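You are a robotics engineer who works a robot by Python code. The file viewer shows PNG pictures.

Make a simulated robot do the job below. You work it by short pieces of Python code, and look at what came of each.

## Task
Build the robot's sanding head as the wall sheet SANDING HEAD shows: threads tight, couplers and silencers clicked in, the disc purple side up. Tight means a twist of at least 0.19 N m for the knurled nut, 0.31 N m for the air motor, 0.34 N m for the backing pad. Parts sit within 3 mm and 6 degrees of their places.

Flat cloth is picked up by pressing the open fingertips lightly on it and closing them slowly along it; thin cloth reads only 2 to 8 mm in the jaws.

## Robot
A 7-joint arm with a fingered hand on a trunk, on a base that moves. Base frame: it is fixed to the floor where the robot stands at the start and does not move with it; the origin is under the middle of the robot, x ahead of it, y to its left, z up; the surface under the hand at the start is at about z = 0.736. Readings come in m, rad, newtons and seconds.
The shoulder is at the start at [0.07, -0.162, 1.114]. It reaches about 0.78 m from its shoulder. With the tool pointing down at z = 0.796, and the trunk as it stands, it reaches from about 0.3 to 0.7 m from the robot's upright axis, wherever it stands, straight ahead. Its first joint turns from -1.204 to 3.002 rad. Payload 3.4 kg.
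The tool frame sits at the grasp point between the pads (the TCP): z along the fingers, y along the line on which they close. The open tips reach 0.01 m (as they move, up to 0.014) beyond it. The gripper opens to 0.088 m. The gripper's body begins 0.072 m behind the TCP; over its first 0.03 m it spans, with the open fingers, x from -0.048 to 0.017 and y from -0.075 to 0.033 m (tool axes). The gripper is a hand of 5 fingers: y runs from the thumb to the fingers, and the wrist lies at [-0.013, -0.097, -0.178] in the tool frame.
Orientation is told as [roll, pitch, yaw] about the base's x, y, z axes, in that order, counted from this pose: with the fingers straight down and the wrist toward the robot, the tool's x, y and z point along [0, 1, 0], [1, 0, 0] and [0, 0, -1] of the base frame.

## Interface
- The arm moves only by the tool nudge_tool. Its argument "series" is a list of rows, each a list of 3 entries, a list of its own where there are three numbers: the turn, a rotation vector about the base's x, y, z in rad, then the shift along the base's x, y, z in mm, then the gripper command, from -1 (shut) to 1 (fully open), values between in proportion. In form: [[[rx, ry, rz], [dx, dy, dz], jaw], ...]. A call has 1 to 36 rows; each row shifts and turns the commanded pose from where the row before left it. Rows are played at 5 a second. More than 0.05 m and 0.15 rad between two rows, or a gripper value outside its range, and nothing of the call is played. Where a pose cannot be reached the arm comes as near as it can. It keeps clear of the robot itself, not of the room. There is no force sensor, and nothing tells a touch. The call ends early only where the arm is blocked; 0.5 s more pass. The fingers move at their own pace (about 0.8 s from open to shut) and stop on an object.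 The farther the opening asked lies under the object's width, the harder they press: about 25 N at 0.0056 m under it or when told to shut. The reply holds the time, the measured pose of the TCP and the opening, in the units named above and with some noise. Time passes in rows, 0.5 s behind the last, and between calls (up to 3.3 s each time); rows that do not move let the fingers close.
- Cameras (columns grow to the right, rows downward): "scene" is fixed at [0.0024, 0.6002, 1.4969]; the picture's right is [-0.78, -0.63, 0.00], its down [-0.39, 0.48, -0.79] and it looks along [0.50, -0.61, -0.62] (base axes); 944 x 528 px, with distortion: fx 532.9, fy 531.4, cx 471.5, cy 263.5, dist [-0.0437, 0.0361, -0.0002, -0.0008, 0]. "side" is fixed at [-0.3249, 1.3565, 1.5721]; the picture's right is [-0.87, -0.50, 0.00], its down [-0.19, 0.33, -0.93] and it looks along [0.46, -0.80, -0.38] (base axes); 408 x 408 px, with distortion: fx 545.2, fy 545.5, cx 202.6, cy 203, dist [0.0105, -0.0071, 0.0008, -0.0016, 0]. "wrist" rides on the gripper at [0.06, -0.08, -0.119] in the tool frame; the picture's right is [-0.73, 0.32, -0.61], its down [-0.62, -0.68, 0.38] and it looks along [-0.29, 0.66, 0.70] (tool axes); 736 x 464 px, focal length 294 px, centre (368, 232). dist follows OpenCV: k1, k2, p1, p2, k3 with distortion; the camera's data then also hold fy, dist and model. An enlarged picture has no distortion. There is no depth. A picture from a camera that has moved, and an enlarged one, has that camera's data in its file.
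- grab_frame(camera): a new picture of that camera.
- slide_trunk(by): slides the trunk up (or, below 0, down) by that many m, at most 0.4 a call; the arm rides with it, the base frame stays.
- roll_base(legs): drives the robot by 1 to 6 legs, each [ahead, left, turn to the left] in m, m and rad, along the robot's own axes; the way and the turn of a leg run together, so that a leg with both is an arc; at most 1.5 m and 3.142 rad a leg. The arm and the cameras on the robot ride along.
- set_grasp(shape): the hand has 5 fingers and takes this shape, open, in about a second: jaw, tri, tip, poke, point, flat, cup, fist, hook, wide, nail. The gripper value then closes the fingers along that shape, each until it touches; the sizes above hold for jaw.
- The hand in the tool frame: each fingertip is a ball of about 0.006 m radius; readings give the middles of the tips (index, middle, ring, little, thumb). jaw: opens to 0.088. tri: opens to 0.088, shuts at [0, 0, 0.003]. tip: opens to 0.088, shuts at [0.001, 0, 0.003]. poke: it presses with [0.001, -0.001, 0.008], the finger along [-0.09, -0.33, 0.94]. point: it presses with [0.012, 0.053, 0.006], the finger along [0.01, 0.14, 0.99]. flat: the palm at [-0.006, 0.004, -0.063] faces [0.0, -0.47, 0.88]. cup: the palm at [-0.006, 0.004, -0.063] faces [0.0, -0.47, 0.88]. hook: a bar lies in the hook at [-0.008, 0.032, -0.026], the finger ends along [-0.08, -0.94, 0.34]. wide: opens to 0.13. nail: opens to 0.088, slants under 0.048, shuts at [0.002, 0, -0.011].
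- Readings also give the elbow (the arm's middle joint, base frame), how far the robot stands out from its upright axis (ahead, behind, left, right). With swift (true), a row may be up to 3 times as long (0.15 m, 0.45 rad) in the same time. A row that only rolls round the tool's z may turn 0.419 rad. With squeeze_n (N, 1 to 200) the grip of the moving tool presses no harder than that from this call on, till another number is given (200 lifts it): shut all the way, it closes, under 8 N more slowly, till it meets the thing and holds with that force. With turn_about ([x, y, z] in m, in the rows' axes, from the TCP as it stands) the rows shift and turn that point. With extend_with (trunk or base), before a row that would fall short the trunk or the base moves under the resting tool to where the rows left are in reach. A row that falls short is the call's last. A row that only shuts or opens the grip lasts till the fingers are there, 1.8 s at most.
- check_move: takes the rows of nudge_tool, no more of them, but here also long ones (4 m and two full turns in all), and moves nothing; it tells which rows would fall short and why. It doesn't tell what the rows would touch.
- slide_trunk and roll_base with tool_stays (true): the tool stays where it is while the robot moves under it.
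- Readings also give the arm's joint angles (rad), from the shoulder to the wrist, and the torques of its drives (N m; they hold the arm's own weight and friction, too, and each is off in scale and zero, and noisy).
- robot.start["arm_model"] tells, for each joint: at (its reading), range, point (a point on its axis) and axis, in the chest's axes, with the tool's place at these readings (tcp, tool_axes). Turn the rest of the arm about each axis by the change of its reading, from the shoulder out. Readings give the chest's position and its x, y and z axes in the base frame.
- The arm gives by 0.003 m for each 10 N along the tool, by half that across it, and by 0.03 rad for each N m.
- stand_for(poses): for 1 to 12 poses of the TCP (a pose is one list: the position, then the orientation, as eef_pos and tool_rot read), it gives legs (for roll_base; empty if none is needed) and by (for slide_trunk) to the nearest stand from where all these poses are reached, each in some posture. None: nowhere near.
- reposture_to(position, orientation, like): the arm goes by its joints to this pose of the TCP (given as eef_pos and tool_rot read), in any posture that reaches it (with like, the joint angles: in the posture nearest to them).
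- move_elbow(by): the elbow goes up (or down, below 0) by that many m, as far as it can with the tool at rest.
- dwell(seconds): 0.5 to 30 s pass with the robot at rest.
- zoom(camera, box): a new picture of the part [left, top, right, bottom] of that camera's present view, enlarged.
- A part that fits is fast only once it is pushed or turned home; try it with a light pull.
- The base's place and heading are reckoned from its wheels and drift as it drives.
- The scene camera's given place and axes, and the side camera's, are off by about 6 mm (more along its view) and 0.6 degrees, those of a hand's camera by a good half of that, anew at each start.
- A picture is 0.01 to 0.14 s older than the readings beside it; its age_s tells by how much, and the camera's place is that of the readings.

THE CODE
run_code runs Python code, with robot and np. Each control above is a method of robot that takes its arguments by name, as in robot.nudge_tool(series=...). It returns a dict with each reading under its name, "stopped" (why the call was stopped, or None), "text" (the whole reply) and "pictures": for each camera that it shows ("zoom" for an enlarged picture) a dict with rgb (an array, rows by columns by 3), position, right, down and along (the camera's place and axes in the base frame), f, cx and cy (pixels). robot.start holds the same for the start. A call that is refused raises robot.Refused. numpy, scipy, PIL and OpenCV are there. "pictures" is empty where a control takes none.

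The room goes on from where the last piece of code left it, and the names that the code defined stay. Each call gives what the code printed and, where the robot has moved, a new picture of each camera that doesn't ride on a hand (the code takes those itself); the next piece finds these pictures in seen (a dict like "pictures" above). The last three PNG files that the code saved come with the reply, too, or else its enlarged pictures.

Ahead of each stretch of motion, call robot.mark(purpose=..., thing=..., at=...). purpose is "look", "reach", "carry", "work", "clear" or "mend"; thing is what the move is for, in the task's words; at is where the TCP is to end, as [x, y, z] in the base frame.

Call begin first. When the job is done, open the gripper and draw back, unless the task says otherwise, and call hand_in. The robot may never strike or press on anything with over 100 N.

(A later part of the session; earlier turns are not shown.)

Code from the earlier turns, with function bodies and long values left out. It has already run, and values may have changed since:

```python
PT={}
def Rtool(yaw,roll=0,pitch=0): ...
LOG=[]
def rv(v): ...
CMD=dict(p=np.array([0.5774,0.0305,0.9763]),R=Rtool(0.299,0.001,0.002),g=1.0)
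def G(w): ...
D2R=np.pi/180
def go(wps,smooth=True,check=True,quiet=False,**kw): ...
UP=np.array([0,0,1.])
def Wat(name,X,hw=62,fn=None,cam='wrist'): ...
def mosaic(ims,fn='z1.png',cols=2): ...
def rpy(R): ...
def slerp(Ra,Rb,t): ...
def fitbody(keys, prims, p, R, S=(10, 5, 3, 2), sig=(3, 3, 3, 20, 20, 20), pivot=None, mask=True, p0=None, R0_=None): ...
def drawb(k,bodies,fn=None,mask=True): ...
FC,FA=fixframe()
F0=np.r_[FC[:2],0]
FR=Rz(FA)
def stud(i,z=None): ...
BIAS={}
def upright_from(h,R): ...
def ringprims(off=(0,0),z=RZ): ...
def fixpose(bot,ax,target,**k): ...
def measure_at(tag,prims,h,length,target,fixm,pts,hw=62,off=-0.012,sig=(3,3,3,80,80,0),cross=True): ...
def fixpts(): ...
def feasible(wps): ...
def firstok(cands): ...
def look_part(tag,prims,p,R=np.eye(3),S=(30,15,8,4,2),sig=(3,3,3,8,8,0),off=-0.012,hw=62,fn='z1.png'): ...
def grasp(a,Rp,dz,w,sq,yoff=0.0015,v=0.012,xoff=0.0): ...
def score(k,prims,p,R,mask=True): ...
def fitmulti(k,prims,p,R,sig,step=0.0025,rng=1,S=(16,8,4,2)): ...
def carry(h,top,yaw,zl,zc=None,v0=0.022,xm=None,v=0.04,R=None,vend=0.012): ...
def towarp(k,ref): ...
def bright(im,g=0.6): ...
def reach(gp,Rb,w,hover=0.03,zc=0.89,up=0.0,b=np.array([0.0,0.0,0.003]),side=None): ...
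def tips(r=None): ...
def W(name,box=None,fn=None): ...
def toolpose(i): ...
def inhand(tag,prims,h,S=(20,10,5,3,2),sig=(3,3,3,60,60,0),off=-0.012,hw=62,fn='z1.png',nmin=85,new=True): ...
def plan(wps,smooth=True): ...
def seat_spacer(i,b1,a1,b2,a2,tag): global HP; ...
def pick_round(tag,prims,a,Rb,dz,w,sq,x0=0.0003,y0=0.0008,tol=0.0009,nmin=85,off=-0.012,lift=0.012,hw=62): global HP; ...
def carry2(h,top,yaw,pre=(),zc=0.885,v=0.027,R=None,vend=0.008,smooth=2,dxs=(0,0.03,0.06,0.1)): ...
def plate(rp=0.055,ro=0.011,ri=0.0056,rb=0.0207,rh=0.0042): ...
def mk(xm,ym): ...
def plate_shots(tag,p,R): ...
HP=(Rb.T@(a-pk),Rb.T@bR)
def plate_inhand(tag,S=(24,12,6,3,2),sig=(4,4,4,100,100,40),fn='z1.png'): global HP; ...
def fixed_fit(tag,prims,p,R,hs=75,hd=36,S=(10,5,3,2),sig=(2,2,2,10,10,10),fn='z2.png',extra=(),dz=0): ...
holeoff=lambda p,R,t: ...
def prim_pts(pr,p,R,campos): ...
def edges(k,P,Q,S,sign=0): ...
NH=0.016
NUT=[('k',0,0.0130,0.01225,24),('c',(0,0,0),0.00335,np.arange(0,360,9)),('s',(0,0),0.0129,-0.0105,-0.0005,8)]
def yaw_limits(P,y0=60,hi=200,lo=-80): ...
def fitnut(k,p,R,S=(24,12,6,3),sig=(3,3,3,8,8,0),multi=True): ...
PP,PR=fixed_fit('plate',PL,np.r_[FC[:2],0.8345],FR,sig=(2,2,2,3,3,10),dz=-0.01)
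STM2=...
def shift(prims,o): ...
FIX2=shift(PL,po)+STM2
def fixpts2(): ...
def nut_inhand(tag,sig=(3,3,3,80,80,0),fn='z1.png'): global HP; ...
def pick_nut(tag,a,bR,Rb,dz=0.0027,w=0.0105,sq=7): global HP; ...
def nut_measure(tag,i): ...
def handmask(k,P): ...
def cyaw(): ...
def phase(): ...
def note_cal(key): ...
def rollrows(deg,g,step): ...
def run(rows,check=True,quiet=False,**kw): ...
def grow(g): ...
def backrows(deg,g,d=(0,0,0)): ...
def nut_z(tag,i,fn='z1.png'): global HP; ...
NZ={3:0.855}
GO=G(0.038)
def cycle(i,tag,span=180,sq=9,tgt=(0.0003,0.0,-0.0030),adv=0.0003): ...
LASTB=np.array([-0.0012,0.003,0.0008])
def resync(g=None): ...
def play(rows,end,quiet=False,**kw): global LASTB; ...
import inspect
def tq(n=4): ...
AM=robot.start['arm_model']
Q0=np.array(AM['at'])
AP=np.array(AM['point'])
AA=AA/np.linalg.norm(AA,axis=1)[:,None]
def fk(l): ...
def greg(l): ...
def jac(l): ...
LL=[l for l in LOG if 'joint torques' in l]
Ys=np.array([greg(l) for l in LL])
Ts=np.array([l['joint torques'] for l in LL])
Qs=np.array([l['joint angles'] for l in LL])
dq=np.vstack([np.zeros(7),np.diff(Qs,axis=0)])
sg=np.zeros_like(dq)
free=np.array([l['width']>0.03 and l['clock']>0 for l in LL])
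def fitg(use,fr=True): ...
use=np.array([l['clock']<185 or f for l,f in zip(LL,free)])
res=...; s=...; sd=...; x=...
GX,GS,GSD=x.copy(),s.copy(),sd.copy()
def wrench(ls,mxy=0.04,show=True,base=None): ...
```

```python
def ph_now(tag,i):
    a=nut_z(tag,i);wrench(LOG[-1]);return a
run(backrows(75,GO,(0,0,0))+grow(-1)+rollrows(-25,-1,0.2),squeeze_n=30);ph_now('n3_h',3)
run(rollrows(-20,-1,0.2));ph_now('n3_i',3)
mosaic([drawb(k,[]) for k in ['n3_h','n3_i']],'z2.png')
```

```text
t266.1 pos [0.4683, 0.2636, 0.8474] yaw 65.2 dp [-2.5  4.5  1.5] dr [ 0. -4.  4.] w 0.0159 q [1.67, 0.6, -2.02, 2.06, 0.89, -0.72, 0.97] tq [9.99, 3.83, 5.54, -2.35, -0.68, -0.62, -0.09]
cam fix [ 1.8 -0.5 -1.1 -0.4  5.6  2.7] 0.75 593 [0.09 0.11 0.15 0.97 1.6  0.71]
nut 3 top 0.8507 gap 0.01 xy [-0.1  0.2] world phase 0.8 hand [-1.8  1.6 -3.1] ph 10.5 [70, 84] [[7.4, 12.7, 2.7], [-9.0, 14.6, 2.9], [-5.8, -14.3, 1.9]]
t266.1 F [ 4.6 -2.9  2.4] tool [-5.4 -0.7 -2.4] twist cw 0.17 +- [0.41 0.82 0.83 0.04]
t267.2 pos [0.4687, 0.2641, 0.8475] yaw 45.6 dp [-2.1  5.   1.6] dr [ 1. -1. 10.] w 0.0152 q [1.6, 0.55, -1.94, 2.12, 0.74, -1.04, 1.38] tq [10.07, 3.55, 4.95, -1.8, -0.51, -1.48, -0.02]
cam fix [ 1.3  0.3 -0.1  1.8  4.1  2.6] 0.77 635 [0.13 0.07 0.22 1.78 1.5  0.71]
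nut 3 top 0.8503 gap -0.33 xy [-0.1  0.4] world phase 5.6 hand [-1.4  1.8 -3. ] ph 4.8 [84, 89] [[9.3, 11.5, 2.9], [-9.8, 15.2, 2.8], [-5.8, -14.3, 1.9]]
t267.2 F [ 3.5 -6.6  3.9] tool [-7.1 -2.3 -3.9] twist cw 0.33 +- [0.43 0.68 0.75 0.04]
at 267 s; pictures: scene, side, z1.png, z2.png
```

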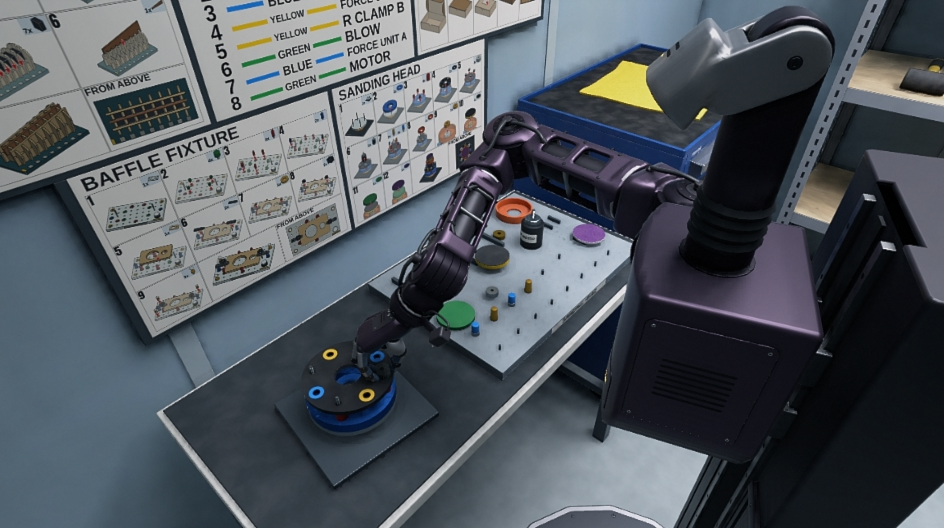

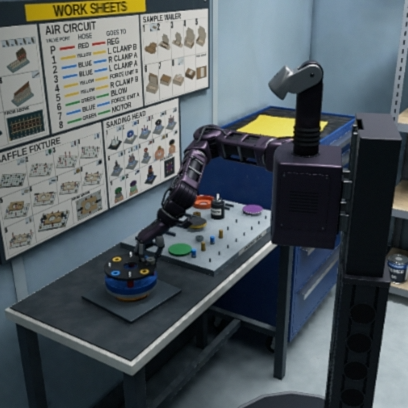

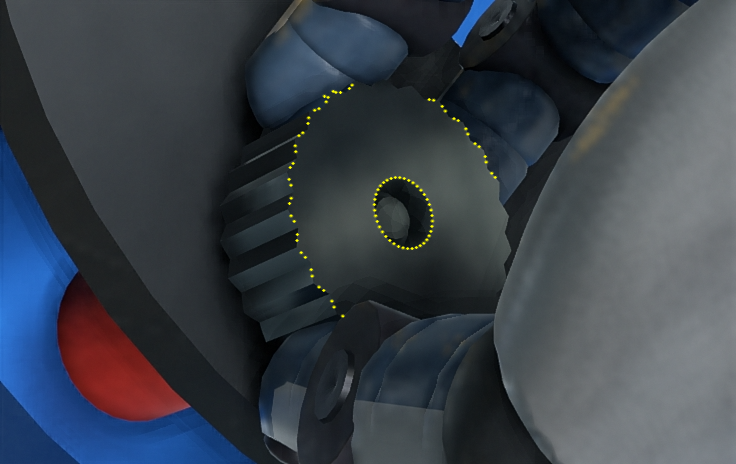

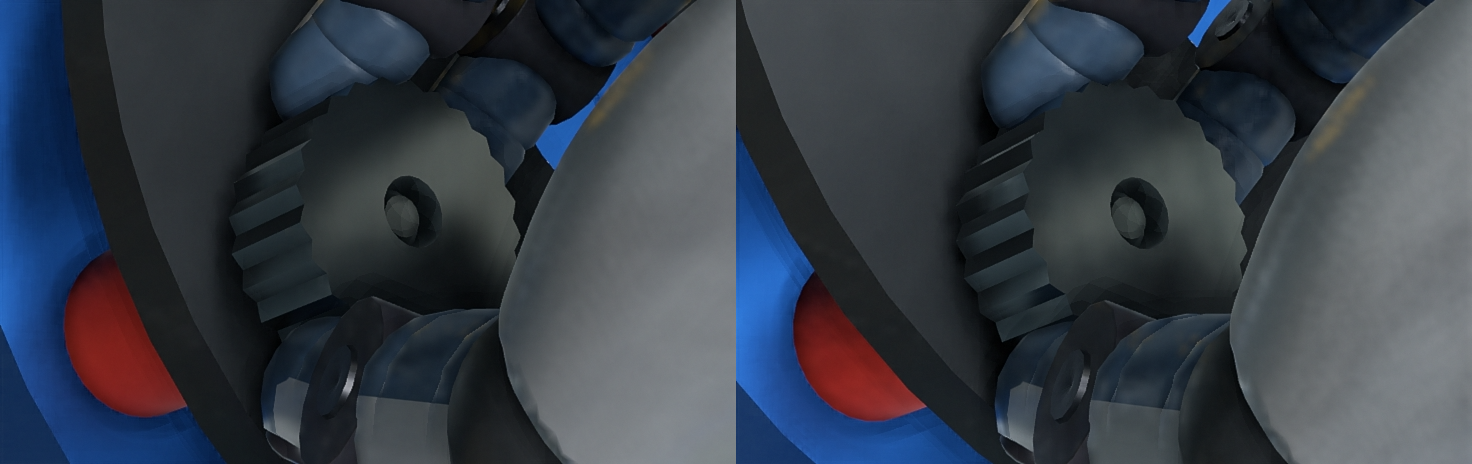

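```python
print({k:np.round(v,4).tolist() for k,v in PT.items() if 'nut' in k or k in('wash',)},BIAS,LASTB)
for P in [(0.5027,-0.0638,0.768),(0.664,-0.157,0.768),(0.690,-0.257,0.768)]: print(P,yaw_limits(np.array(P)))
```

```text
{'nutA': [0.6648, -0.1585, 0.7707], 'nutB': [0.6912, -0.2596, 0.7707], 'wash': [0.6172, -0.2439, 0.7648], 'nutC': [0.5027, -0.0638, 0.7707], 'nutD': [0.4201, 0.0628, 0.7707]} {'fix': array([0.    , 0.0025, 0.0015])} [-0.0012  0.003   0.0008]
(0.5027, -0.0638, 0.768) [200, -80]
(0.664, -0.157, 0.768) [(np.int64(70), 'row 6: joint 6 at its end (1 is at the shoulder)'), -80]
(0.69, -0.257, 0.768) [(np.int64(50), 'row 4: the arm is stretched'), (np.int64(70), 'row 4: the arm is stretched')]
at 267 s; pictures: scene, side
```

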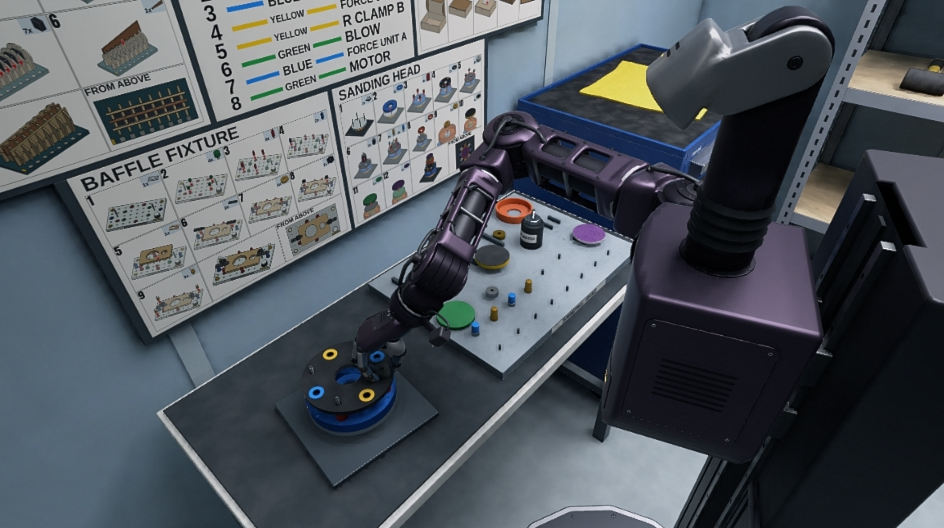

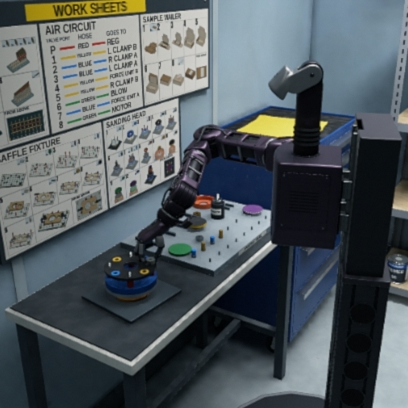

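```python
def reach2(gp,Rb,w,hover=0.026,zc=0.89,up=0.03,b=np.array([0.0,0.0,0.002]),g0=None,dxs=(0,0.03,0.06),fs=(0.5,0.25,0.8,0.0),**kw):
    p0=CMD['p'];Ra=CMD['R'];tp=np.array(gp)-b;d=tp-p0;d[2]=0;dh=d/np.linalg.norm(d)
    def mk(dx,f):
        m=(p0+tp)/2+[dx,0,0];m[2]=zc;w0=([dict(g=g0,n=1)] if g0 is not None else [])+([dict(p=p0+up*UP,v=0.02)] if up else [])
        return w0+[dict(p=m,R=slerp(Ra,Rb,f),g=G(w)),dict(p=np.r_[(tp-dh*0.012)[:2],max(zc-0.02,tp[2]+hover+0.02)],R=Rb),dict(p=np.r_[tp[:2],max(zc-0.05,tp[2]+hover+0.005)],v=0.03),dict(p=tp+hover*UP,v=0.028)]
    return go(firstok([((dx,f),mk(dx,f)) for dx in dxs for f in fs]),check=False,**kw)
a=PT['nutC'].copy();Rb=Rtool(75*D2R)
robot.mark(purpose='reach',thing='knurled nut',at=[float(v) for v in a-0.003*UP])
reach2(a-0.003*UP,Rb,0.04,g0=GO,squeeze_n=9)
Wat('nC',a-0.006*UP);a,bR,sc=fitnut('nC',a,np.eye(3));print(a,rpy(bR),sc,note_cal('tray'));drawb('nC',[(NUT,a,bR)],'z1.png');W('w',None,'z2.png');wrench(LOG[-1]);0
```

```text
path (0, 0.5) 16 rows
t272.3 pos [0.5031, -0.0598, 0.7937] yaw 75.0 dp [0.4 4.  2. ] dr [-2. -7.  0.] w 0.04 q [1.7, 1.48, -2.2, 1.85, 2.05, -0.62, -1.03] tq [4.88, -2.64, 4.91, -0.13, 0.21, 0.16, -0.05]
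[ 0.5012 -0.0626  0.7722] [ 0.09  0.15 13.41] (np.int64(111), np.int64(122)) [0.     0.0049 0.0014]
t272.3 F [-0.3 -0.5  0.6] tool [ 0.2 -0.6 -0.6] twist cw 0.02 +- [0.52 0.74 0.91 0.04]
at 272 s; pictures: scene, side, z1.png, z2.png
```

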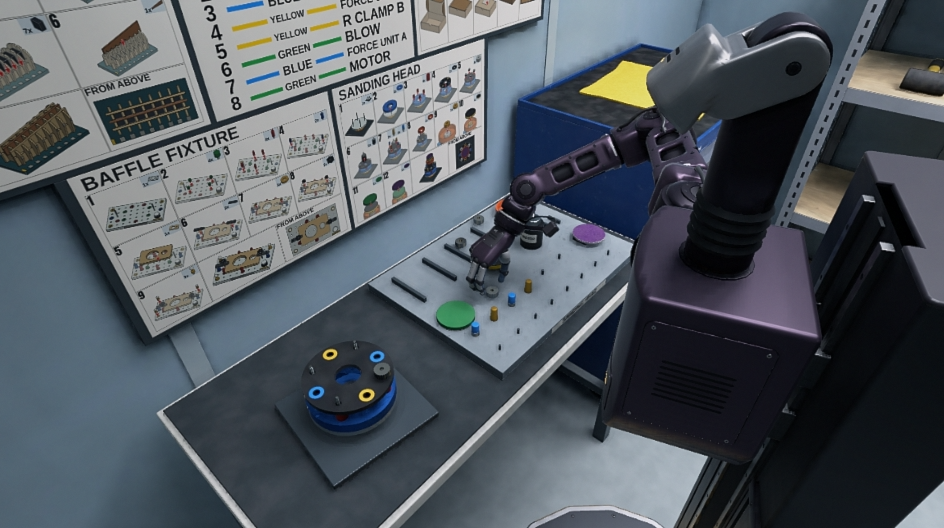

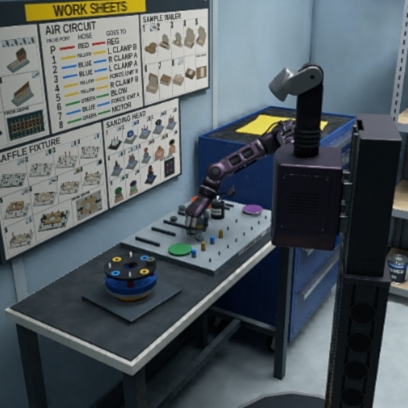

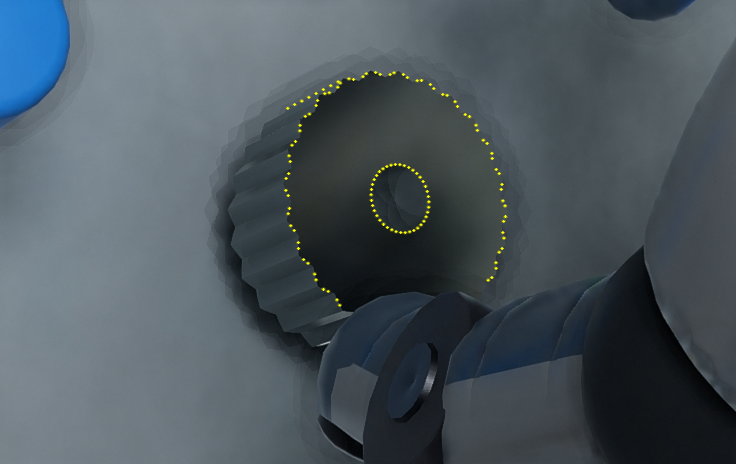

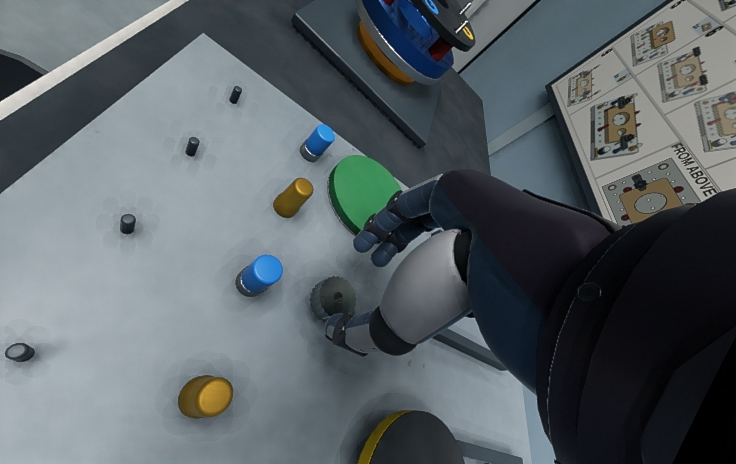

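```python
CP={'cpl1':(0.463,0.042,0.770),'cpl2':(0.456,-0.068,0.770),'sil1':(0.460,-0.013,0.770),'sil2':(0.454,-0.125,0.770)}
for k,P in CP.items(): Wat(k+'_a',np.array(P),62)
mosaic([drawb(k+'_a',[]) for k in CP],'z2.png')
pick_nut('nC',a,bR,Rb)
```

```text
nut in hand [ 0.5  1.8 -2.8] axis [-1. -3.] world [ 0.5011 -0.0627  0.7728] [4. 4.] 121 129
0.02 [[7.1, 14.9, 2.7], [-8.1, 14.2, 2.3], [0.4, -16.9, 2.6]]
nut in hand [ 1.   0.1 -2.8] axis [-7. -1.] world [ 0.5003 -0.0643  0.7728] [-3.  4.] 97 102
t275.8 pos [0.5013, -0.0662, 0.7812] yaw 74.5 dp [0.1 2.6 1.1] dr [-0. -2. -6.] w 0.0183 q [1.66, 1.47, -2.19, 1.83, 2.07, -0.6, -1.06] tq [4.86, -1.07, 5.03, 0.09, 0.23, 0.17, -0.09]
[[7.1, 14.9, 2.7], [-8.1, 14.2, 2.3], [0.9, -17.5, 3.3]]
nut in hand [ 1.  -0.3 -2.9] axis [-11.   3.] world [ 0.4999 -0.065   0.7847] [-8.  1.] 99 102
at 276 s; pictures: scene, side, z2.png, z1.png
```

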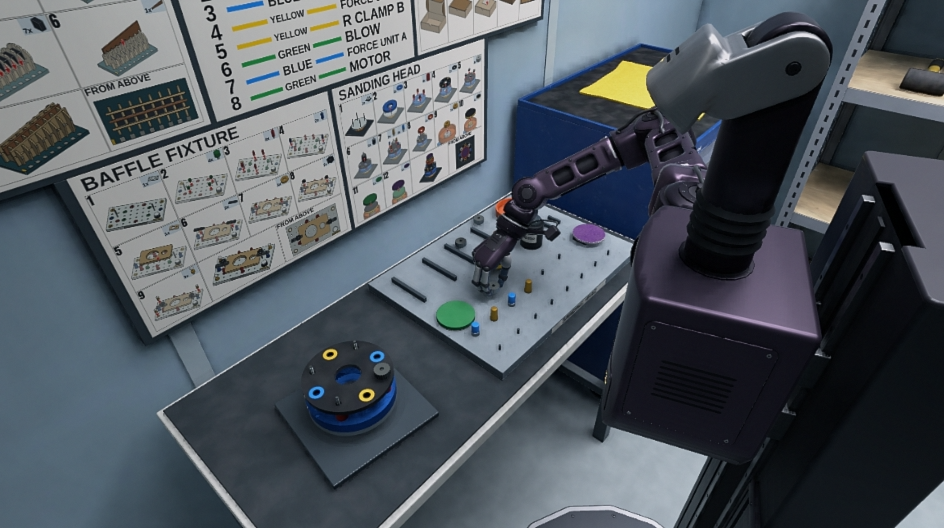

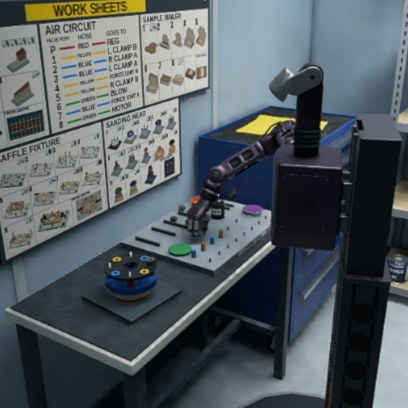

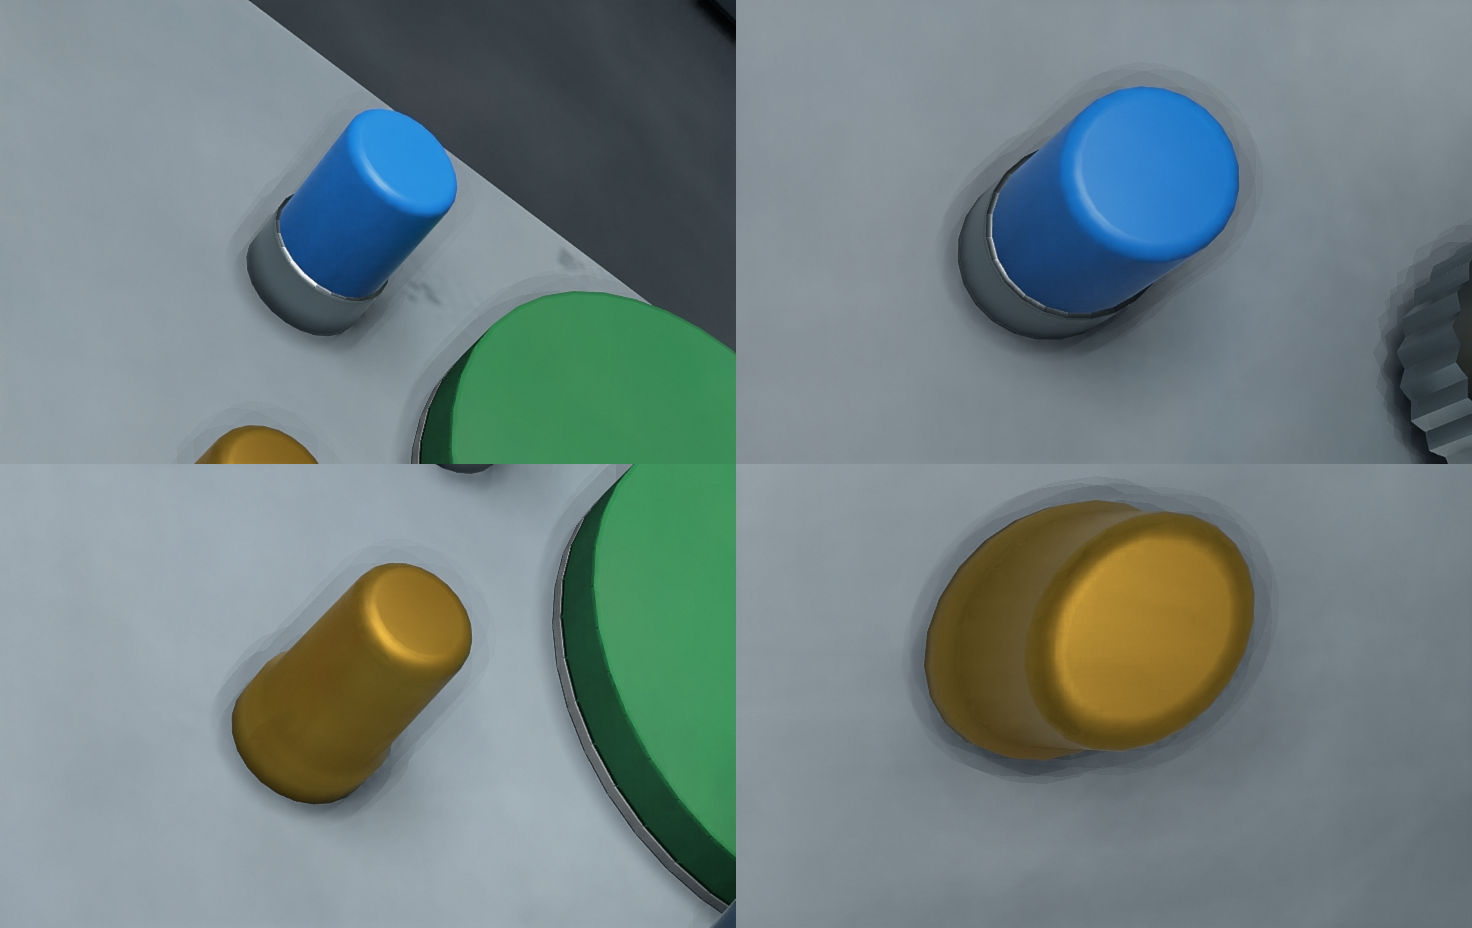

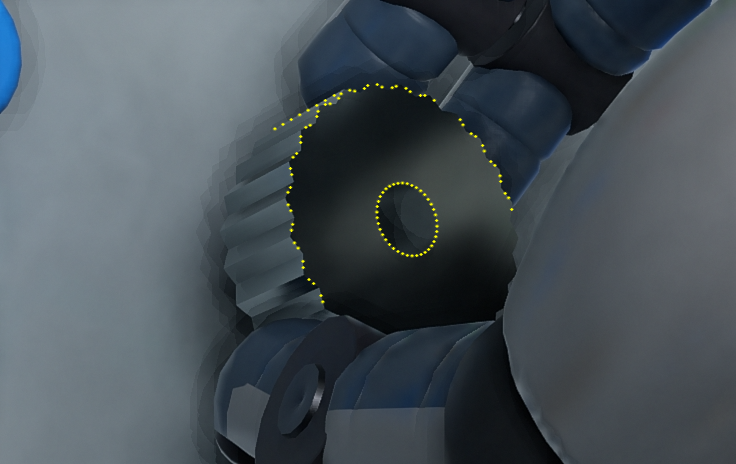

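```python
BIAS['fix']=np.array([0.0003,0.0045,0.0012])
top=stud(1)+(NH+0.005)*UP
robot.mark(purpose='carry',thing='knurled nut',at=[float(v) for v in stud(1)+0.004*UP])
carry2(HP,top,135,pre=[dict(p=CMD['p']+np.array([0,0.004,0.03]),v=0.014)])
b,ax=nut_measure('n1_a',1);print(note_cal('fix'));wrench(LOG[-1]);0
```

```text
path (0, 0.55) 24
t281.8 pos [0.5658, 0.3316, 0.8676] yaw 134.9 dp [0.4 4.8 2.9] dr [ 5.  2. -1.] w 0.0172 q [1.58, -0.02, -2.1, 0.51, 2.71, -1.4, -1.73] tq [11.79, 0.73, 2.5, -2.29, 0.41, -0.19, -0.08]
nut in hand [ 0.7  0.6 -1.9] axis [ -9. -14.] world [0.5644 0.3312 0.8686] [-6.  9.] 95 102
cam fix [ 1.8  1.9 -0.9  1.5  0.2 -0.3] 0.68 1071 [0.04 0.05 0.08 0.88 0.9  0.45]
nut bottom off [1.  2.5 3.9] [-5.  8.]
[0.0017 0.0064 0.0011]
t281.8 F [ 0.2 -0.3  1.2] tool [ 0.1 -0.4 -1.2] twist cw -0.02 +- [0.4  0.46 0.55 0.04]
at 282 s; pictures: scene, side, z1.png
```

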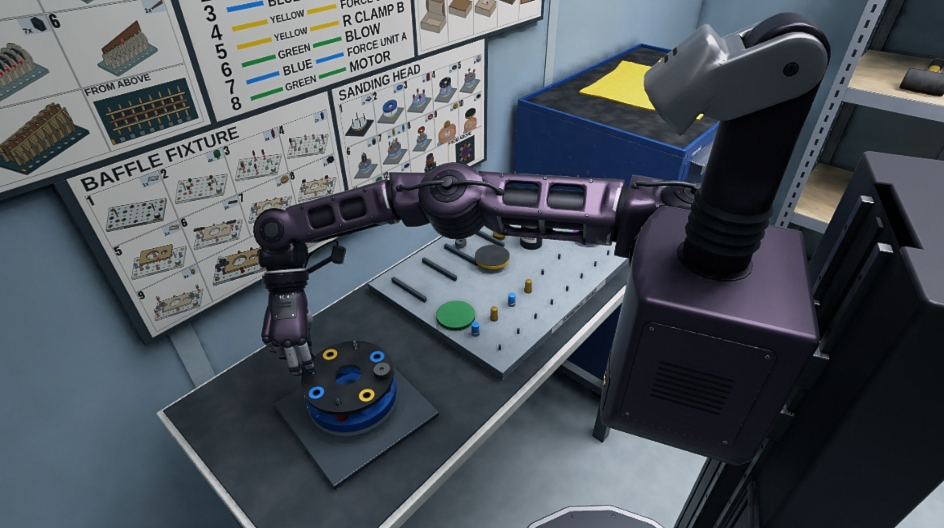

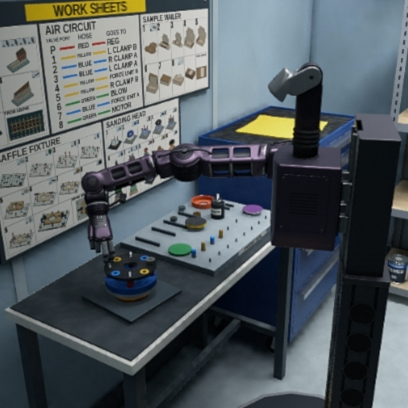

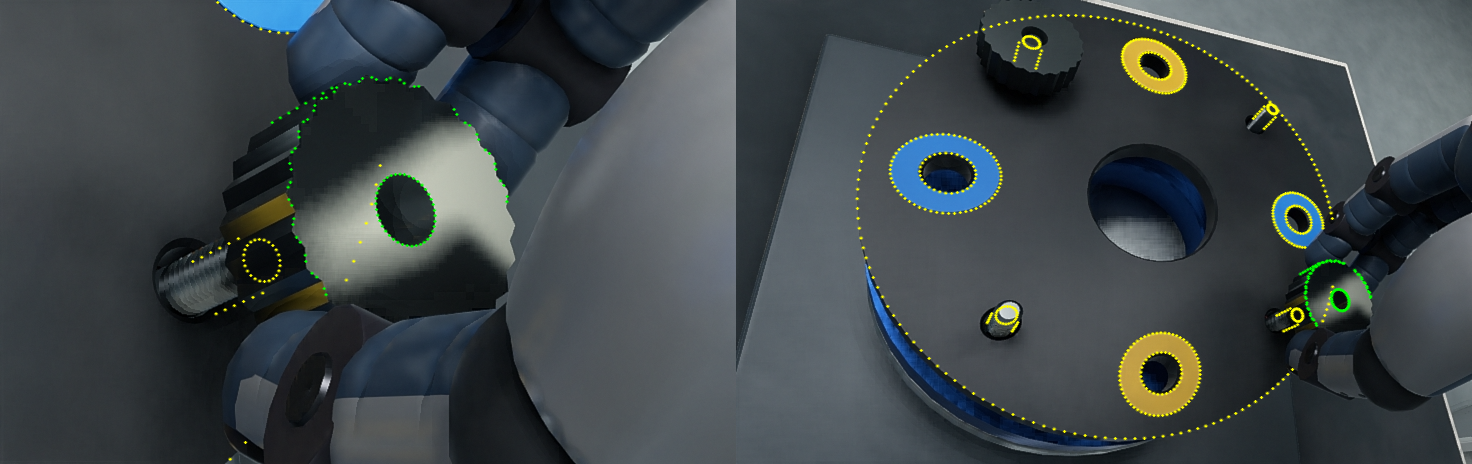

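```python
def pp(m):
    for x in m: print(x[0],[np.round(y,4).tolist() if np.size(y)<4 else 'n%d'%np.size(y) for y in x[1:]])
pp(FIX2);print();pp(STM2);print(F0,rpy(FR),PP,FC,FA)
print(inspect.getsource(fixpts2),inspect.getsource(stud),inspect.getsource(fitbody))
mosaic([drawb('n1_a_%d'%i,[(FIX2,F0,FR)]) for i in range(1,min(5,len(fixpts2())))],'z1.png')
```

```text
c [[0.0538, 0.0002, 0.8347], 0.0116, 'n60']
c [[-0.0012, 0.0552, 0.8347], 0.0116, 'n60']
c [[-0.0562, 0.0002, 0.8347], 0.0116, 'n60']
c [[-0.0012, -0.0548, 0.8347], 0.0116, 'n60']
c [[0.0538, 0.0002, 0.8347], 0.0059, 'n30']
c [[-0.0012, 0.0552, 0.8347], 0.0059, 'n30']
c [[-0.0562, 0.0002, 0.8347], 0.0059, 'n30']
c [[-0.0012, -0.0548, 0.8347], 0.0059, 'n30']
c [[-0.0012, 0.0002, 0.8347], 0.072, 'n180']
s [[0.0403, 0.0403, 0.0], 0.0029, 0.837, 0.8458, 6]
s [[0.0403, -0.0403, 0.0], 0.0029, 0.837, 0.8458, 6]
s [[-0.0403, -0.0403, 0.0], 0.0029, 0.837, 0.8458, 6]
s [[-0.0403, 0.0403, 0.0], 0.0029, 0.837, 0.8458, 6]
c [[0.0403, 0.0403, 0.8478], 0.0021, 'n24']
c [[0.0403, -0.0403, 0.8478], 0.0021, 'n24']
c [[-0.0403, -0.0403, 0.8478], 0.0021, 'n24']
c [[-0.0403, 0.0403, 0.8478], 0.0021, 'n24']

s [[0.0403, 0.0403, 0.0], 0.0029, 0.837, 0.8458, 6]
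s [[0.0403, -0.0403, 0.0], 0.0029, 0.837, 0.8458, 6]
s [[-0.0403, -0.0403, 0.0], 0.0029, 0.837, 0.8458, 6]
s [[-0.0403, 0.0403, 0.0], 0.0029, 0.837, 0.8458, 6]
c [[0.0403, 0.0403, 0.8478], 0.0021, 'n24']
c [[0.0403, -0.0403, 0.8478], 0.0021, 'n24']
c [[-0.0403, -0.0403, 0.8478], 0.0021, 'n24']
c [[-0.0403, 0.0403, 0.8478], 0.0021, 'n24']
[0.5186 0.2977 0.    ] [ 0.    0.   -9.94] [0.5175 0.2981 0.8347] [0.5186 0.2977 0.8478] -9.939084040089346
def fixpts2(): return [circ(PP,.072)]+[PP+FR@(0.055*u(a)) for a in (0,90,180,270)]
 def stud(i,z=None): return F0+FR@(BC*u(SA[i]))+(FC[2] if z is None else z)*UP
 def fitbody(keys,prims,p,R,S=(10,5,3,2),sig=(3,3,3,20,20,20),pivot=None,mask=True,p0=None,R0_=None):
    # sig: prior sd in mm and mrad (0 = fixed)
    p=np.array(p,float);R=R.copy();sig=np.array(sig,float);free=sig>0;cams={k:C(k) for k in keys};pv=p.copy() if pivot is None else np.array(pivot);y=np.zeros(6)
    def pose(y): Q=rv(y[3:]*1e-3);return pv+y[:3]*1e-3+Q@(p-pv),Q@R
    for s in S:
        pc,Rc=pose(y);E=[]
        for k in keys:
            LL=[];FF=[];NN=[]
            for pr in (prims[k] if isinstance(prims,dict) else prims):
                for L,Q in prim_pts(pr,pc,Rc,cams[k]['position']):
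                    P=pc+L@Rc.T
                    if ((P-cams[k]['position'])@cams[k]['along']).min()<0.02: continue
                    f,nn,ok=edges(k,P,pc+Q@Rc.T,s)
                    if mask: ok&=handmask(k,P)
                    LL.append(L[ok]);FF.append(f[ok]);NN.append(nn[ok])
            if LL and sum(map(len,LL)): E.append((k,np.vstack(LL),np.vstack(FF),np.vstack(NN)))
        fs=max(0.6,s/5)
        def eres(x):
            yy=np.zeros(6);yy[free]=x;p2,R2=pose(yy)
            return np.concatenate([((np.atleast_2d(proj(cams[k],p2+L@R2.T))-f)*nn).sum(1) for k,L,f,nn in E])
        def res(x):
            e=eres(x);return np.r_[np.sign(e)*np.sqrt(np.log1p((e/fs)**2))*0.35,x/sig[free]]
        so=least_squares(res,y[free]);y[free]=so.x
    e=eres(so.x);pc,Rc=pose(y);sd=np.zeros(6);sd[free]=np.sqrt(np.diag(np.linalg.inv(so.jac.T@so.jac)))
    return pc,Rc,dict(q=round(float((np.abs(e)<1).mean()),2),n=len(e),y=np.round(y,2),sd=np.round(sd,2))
at 282 s; pictures: z1.png
```

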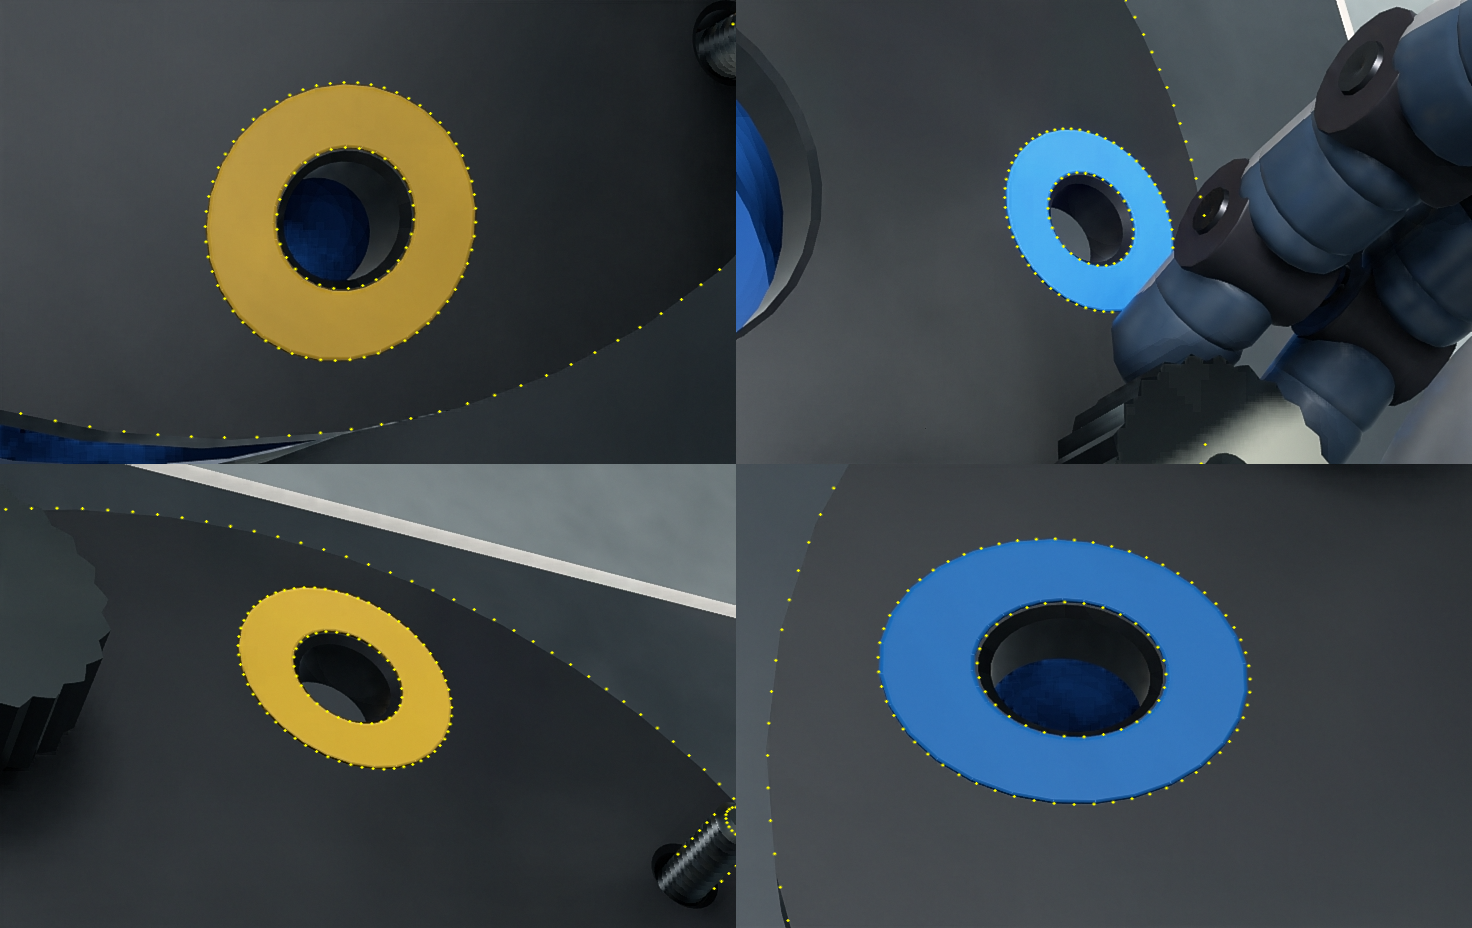

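```python
ks=[]
for i in (1,2,4,3): Wat('st%d'%i,stud(i,0.842),50);ks.append('st%d'%i)
STM3=[STM2[0],STM2[1],STM2[3],STM2[5],STM2[7]]
ps,Rs_,inf=fitbody(ks[:3],STM3,F0,FR,S=(20,10,5,3,2),sig=(2,2,0.3,0,0,20),pivot=FC);print(ps-F0,rpy(Rs_),inf)
mosaic([drawb(k,[(STM2,F0,FR),(STM2,ps,Rs_)]) for k in ks],'z1.png')
```

```text
[-0.0008  0.0007 -0.    ] [ 0.    0.   -9.98] {'q': 0.54, 'n': 74, 'y': array([-0.85,  0.69, -0.04,  0.  ,  0.  , -0.79]), 'sd': array([0.05, 0.05, 0.13, 0.  , 0.  , 0.65])}
at 282 s; pictures: z1.png
```

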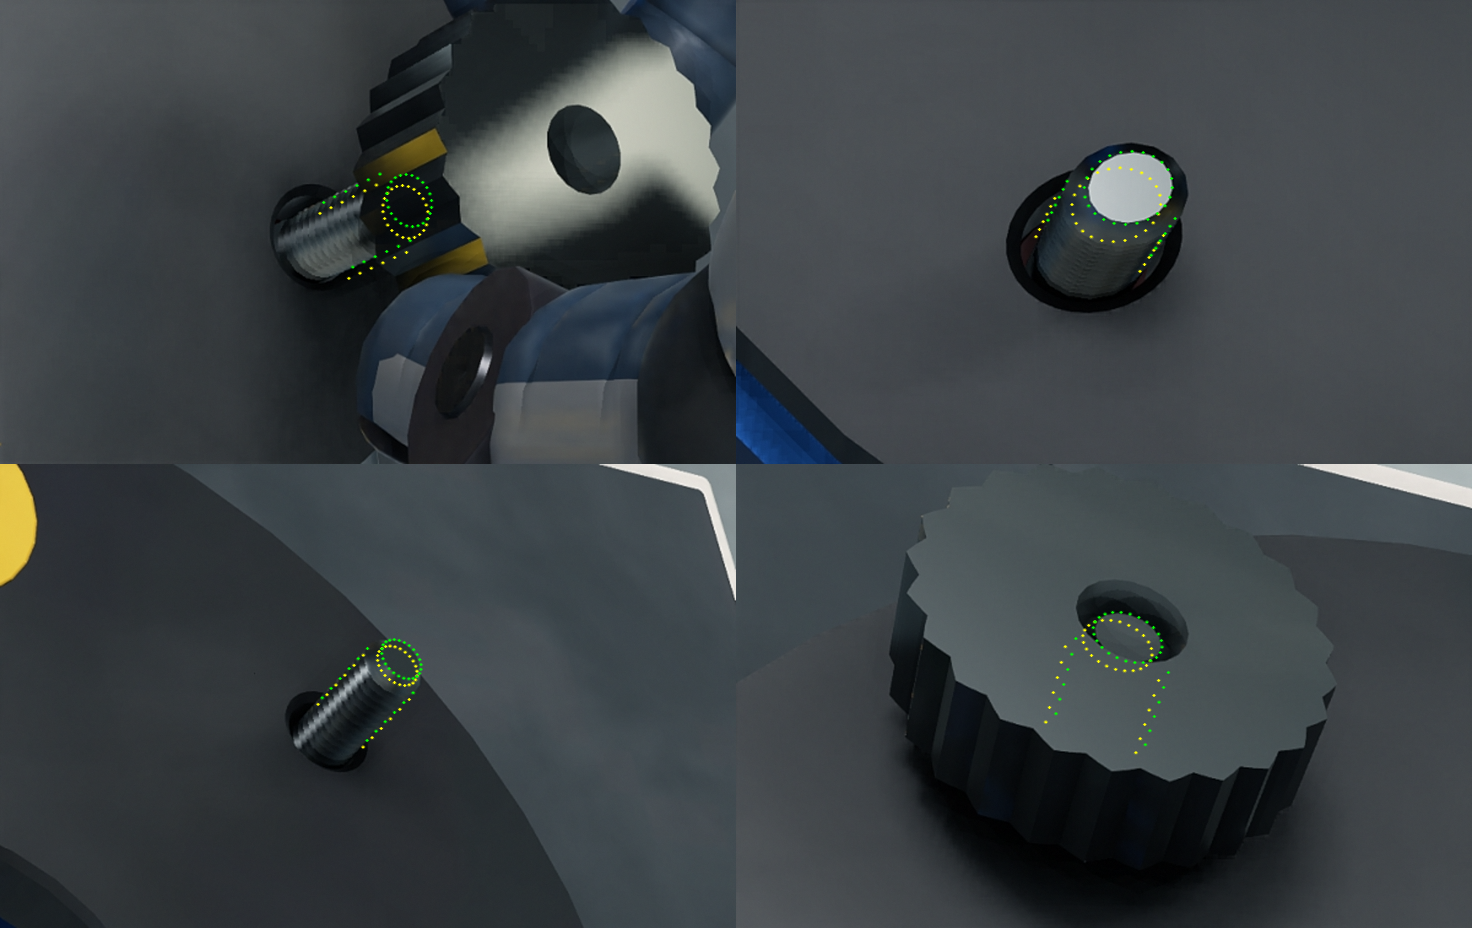

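```python
sh=np.array([0.00085,-0.00069,0]);shl=FR.T@sh
FIX2=[(x[0],np.array(x[1])+shl)+tuple(x[2:]) for x in FIX2[:9]]+list(FIX2[9:]);PP=PP+sh;print(PP)
b,ax=nut_measure('n1_a',1)
go([fixpose(b,ax,stud(1)+0.0018*UP,n=1)],quiet=True)
b,ax=nut_measure('n1_b',1);wrench(LOG[-1]);0
```

```text
[0.5183 0.2975 0.8347]
nut in hand [ 0.8  0.6 -2. ] axis [ -7. -14.] world [0.5662 0.3331 0.8678] [-4. 10.] 95 102
cam fix [ 2.7  1.3 -0.9  1.1  0.9 -0.2] 0.73 1060 [0.04 0.05 0.08 0.84 0.9  0.44]
nut bottom off [1.9 1.8 3.9] [-3. 10.]
nut in hand [ 1.2  0.6 -2. ] axis [-23. -21.] world [0.5616 0.3284 0.8676] [-16.  -5.] 95 102
cam fix [ 2.7  1.6 -1.4  0.2  2.2  0.5] 0.73 1033 [0.03 0.05 0.08 0.9  0.9  0.45]
nut bottom off [-0.7 -0.4  2.4] [-14.  -5.]
t282.5 F [-0.1 -0.1  0.8] tool [ 0.1 -0.  -0.8] twist cw -0.04 +- [0.4  0.46 0.55 0.04]
at 282 s; pictures: scene, side, z1.png
```

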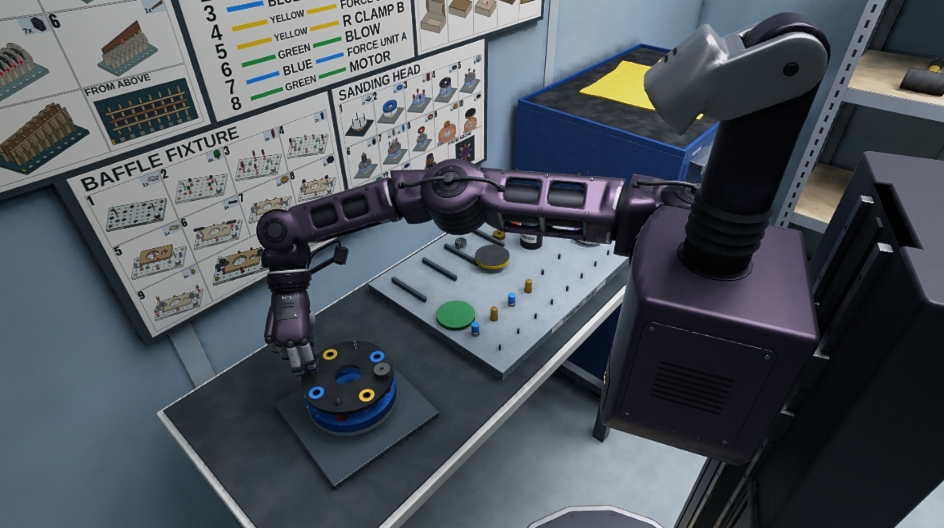

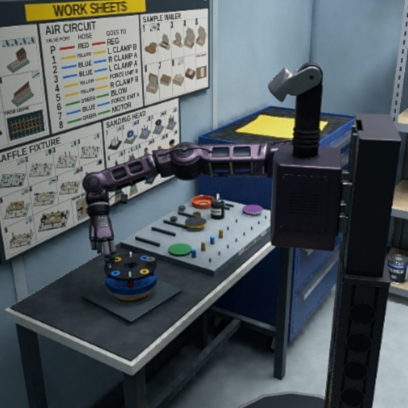

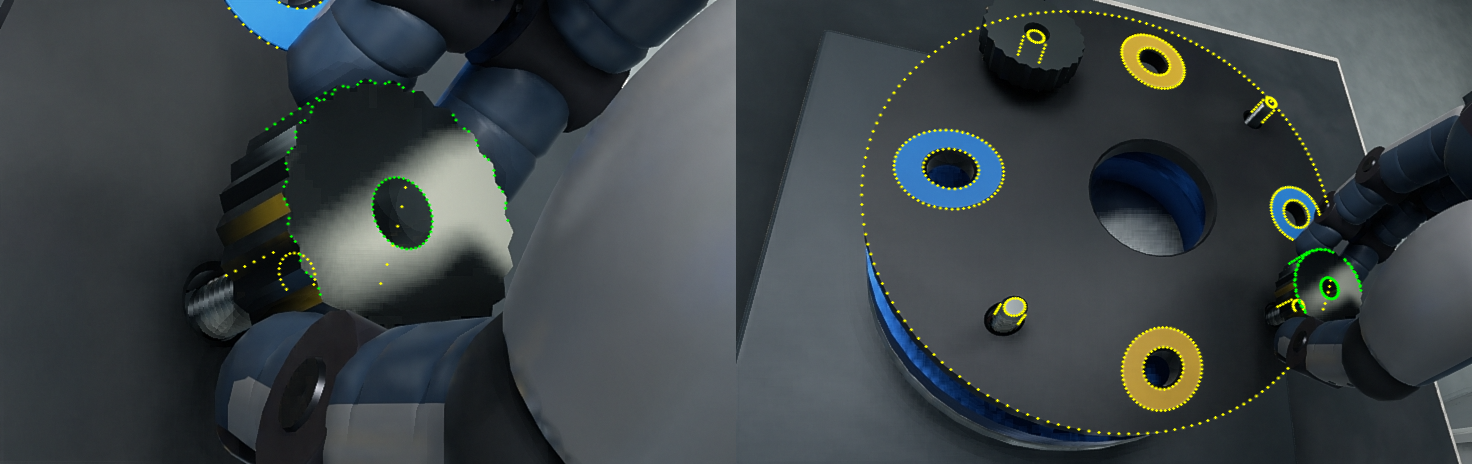

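```python
p1=CMD['p']+np.array([0.0005,0.0003,-0.002]);go([dict(p=p1,n=1),dict(p=p1-0.0098*UP,v=0.004)]);wrench(LOG[-1]);NZ[1]=0.855;nut_z('n1_c',1);0
```

```text
t283.7 pos [0.5632, 0.3279, 0.8528] yaw 134.8 dp [-0.9  2.7  2. ] dr [ 3.  5. -3.] w 0.0178 q [1.52, 0.01, -1.96, 0.53, 2.56, -1.39, -1.71] tq [11.27, -1.22, 2.6, -0.96, 0.51, -0.43, -0.01]
t283.7 F [-1.7 -0.4  0.5] tool [ 1.5  0.9 -0.4] twist cw -0.01 +- [0.4  0.46 0.56 0.04]
cam fix [ 0.9  0.6 -0.8  0.5  0.8 -0.8] 0.72 1003 [0.03 0.04 0.08 0.9  0.84 0.47]
nut 1 top 0.8539 gap 3.25 xy [-0.3 -0.1] world phase 13.1 hand [ 0.3  0.7 -1.2] ph 13.3 [68, 99] [[8.4, 14.2, 4.5], [-7.8, 13.5, 2.6], [0.1, -17.4, 2.6]]
at 284 s; pictures: scene, side, z1.png
```

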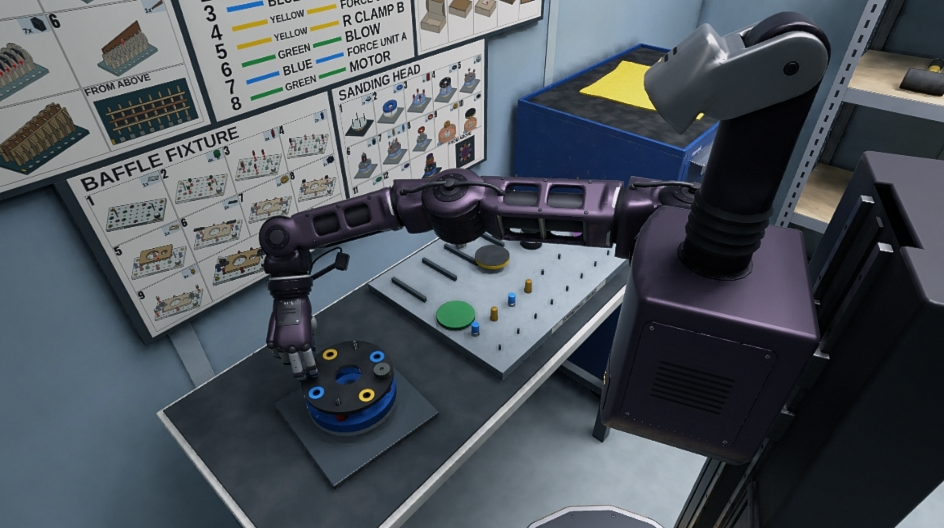

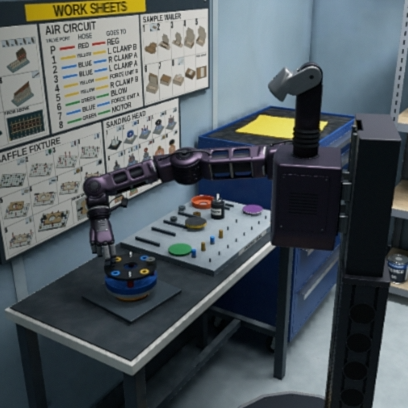

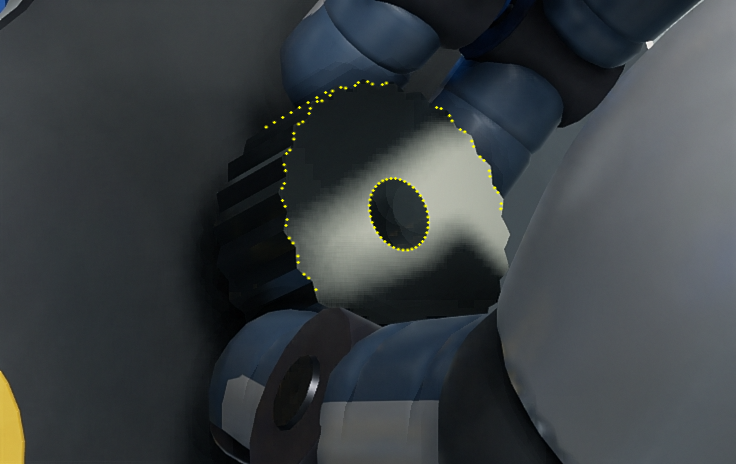

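```python
robot.mark(purpose='work',thing='knurled nut',at=[float(v) for v in stud(1,0.848)])
def pushroll(deg,g,dz,step=0.28,n0=2):
    rows=rollrows(deg,g,step)
    for r_ in rows[:n0]: r_[1][2]=float(-dz*1000/n0)
    return rows
run(pushroll(-120,CMD['g'],0.0015));wrench(LOG[-1]);nut_z('n1_d',1);0
```

```text
t286.4 pos [0.563, 0.3285, 0.853] yaw 14.9 dp [-1.1  3.3  3.7] dr [ 2. -5. -2.] w 0.019 q [1.7, 0.2, -2.02, 1.59, 0.97, -1.12, 1.7] tq [9.38, 1.42, 4.25, -1.24, -0.1, -0.47, -0.14]
t286.4 F [-0.8 -2.3  0. ] tool [-2.  -1.4 -0. ] twist cw 0.02 +- [0.48 0.53 0.64 0.04]
cam fix [ 0.7  0.5  0.2  1.  -1.7  2.7] 0.76 405 [0.05 0.04 0.11 1.05 2.51 0.76]
nut 1 top 0.8545 gap 3.86 xy [-0.1 -0.2] world phase 10.9 hand [-0.3  1.3 -2.5] ph 10.8 [23, 96] [[7.5, 14.5, 3.7], [-8.2, 15.2, 4.5], [1.9, -16.4, 2.1]]
at 286 s; pictures: scene, side, z1.png
```

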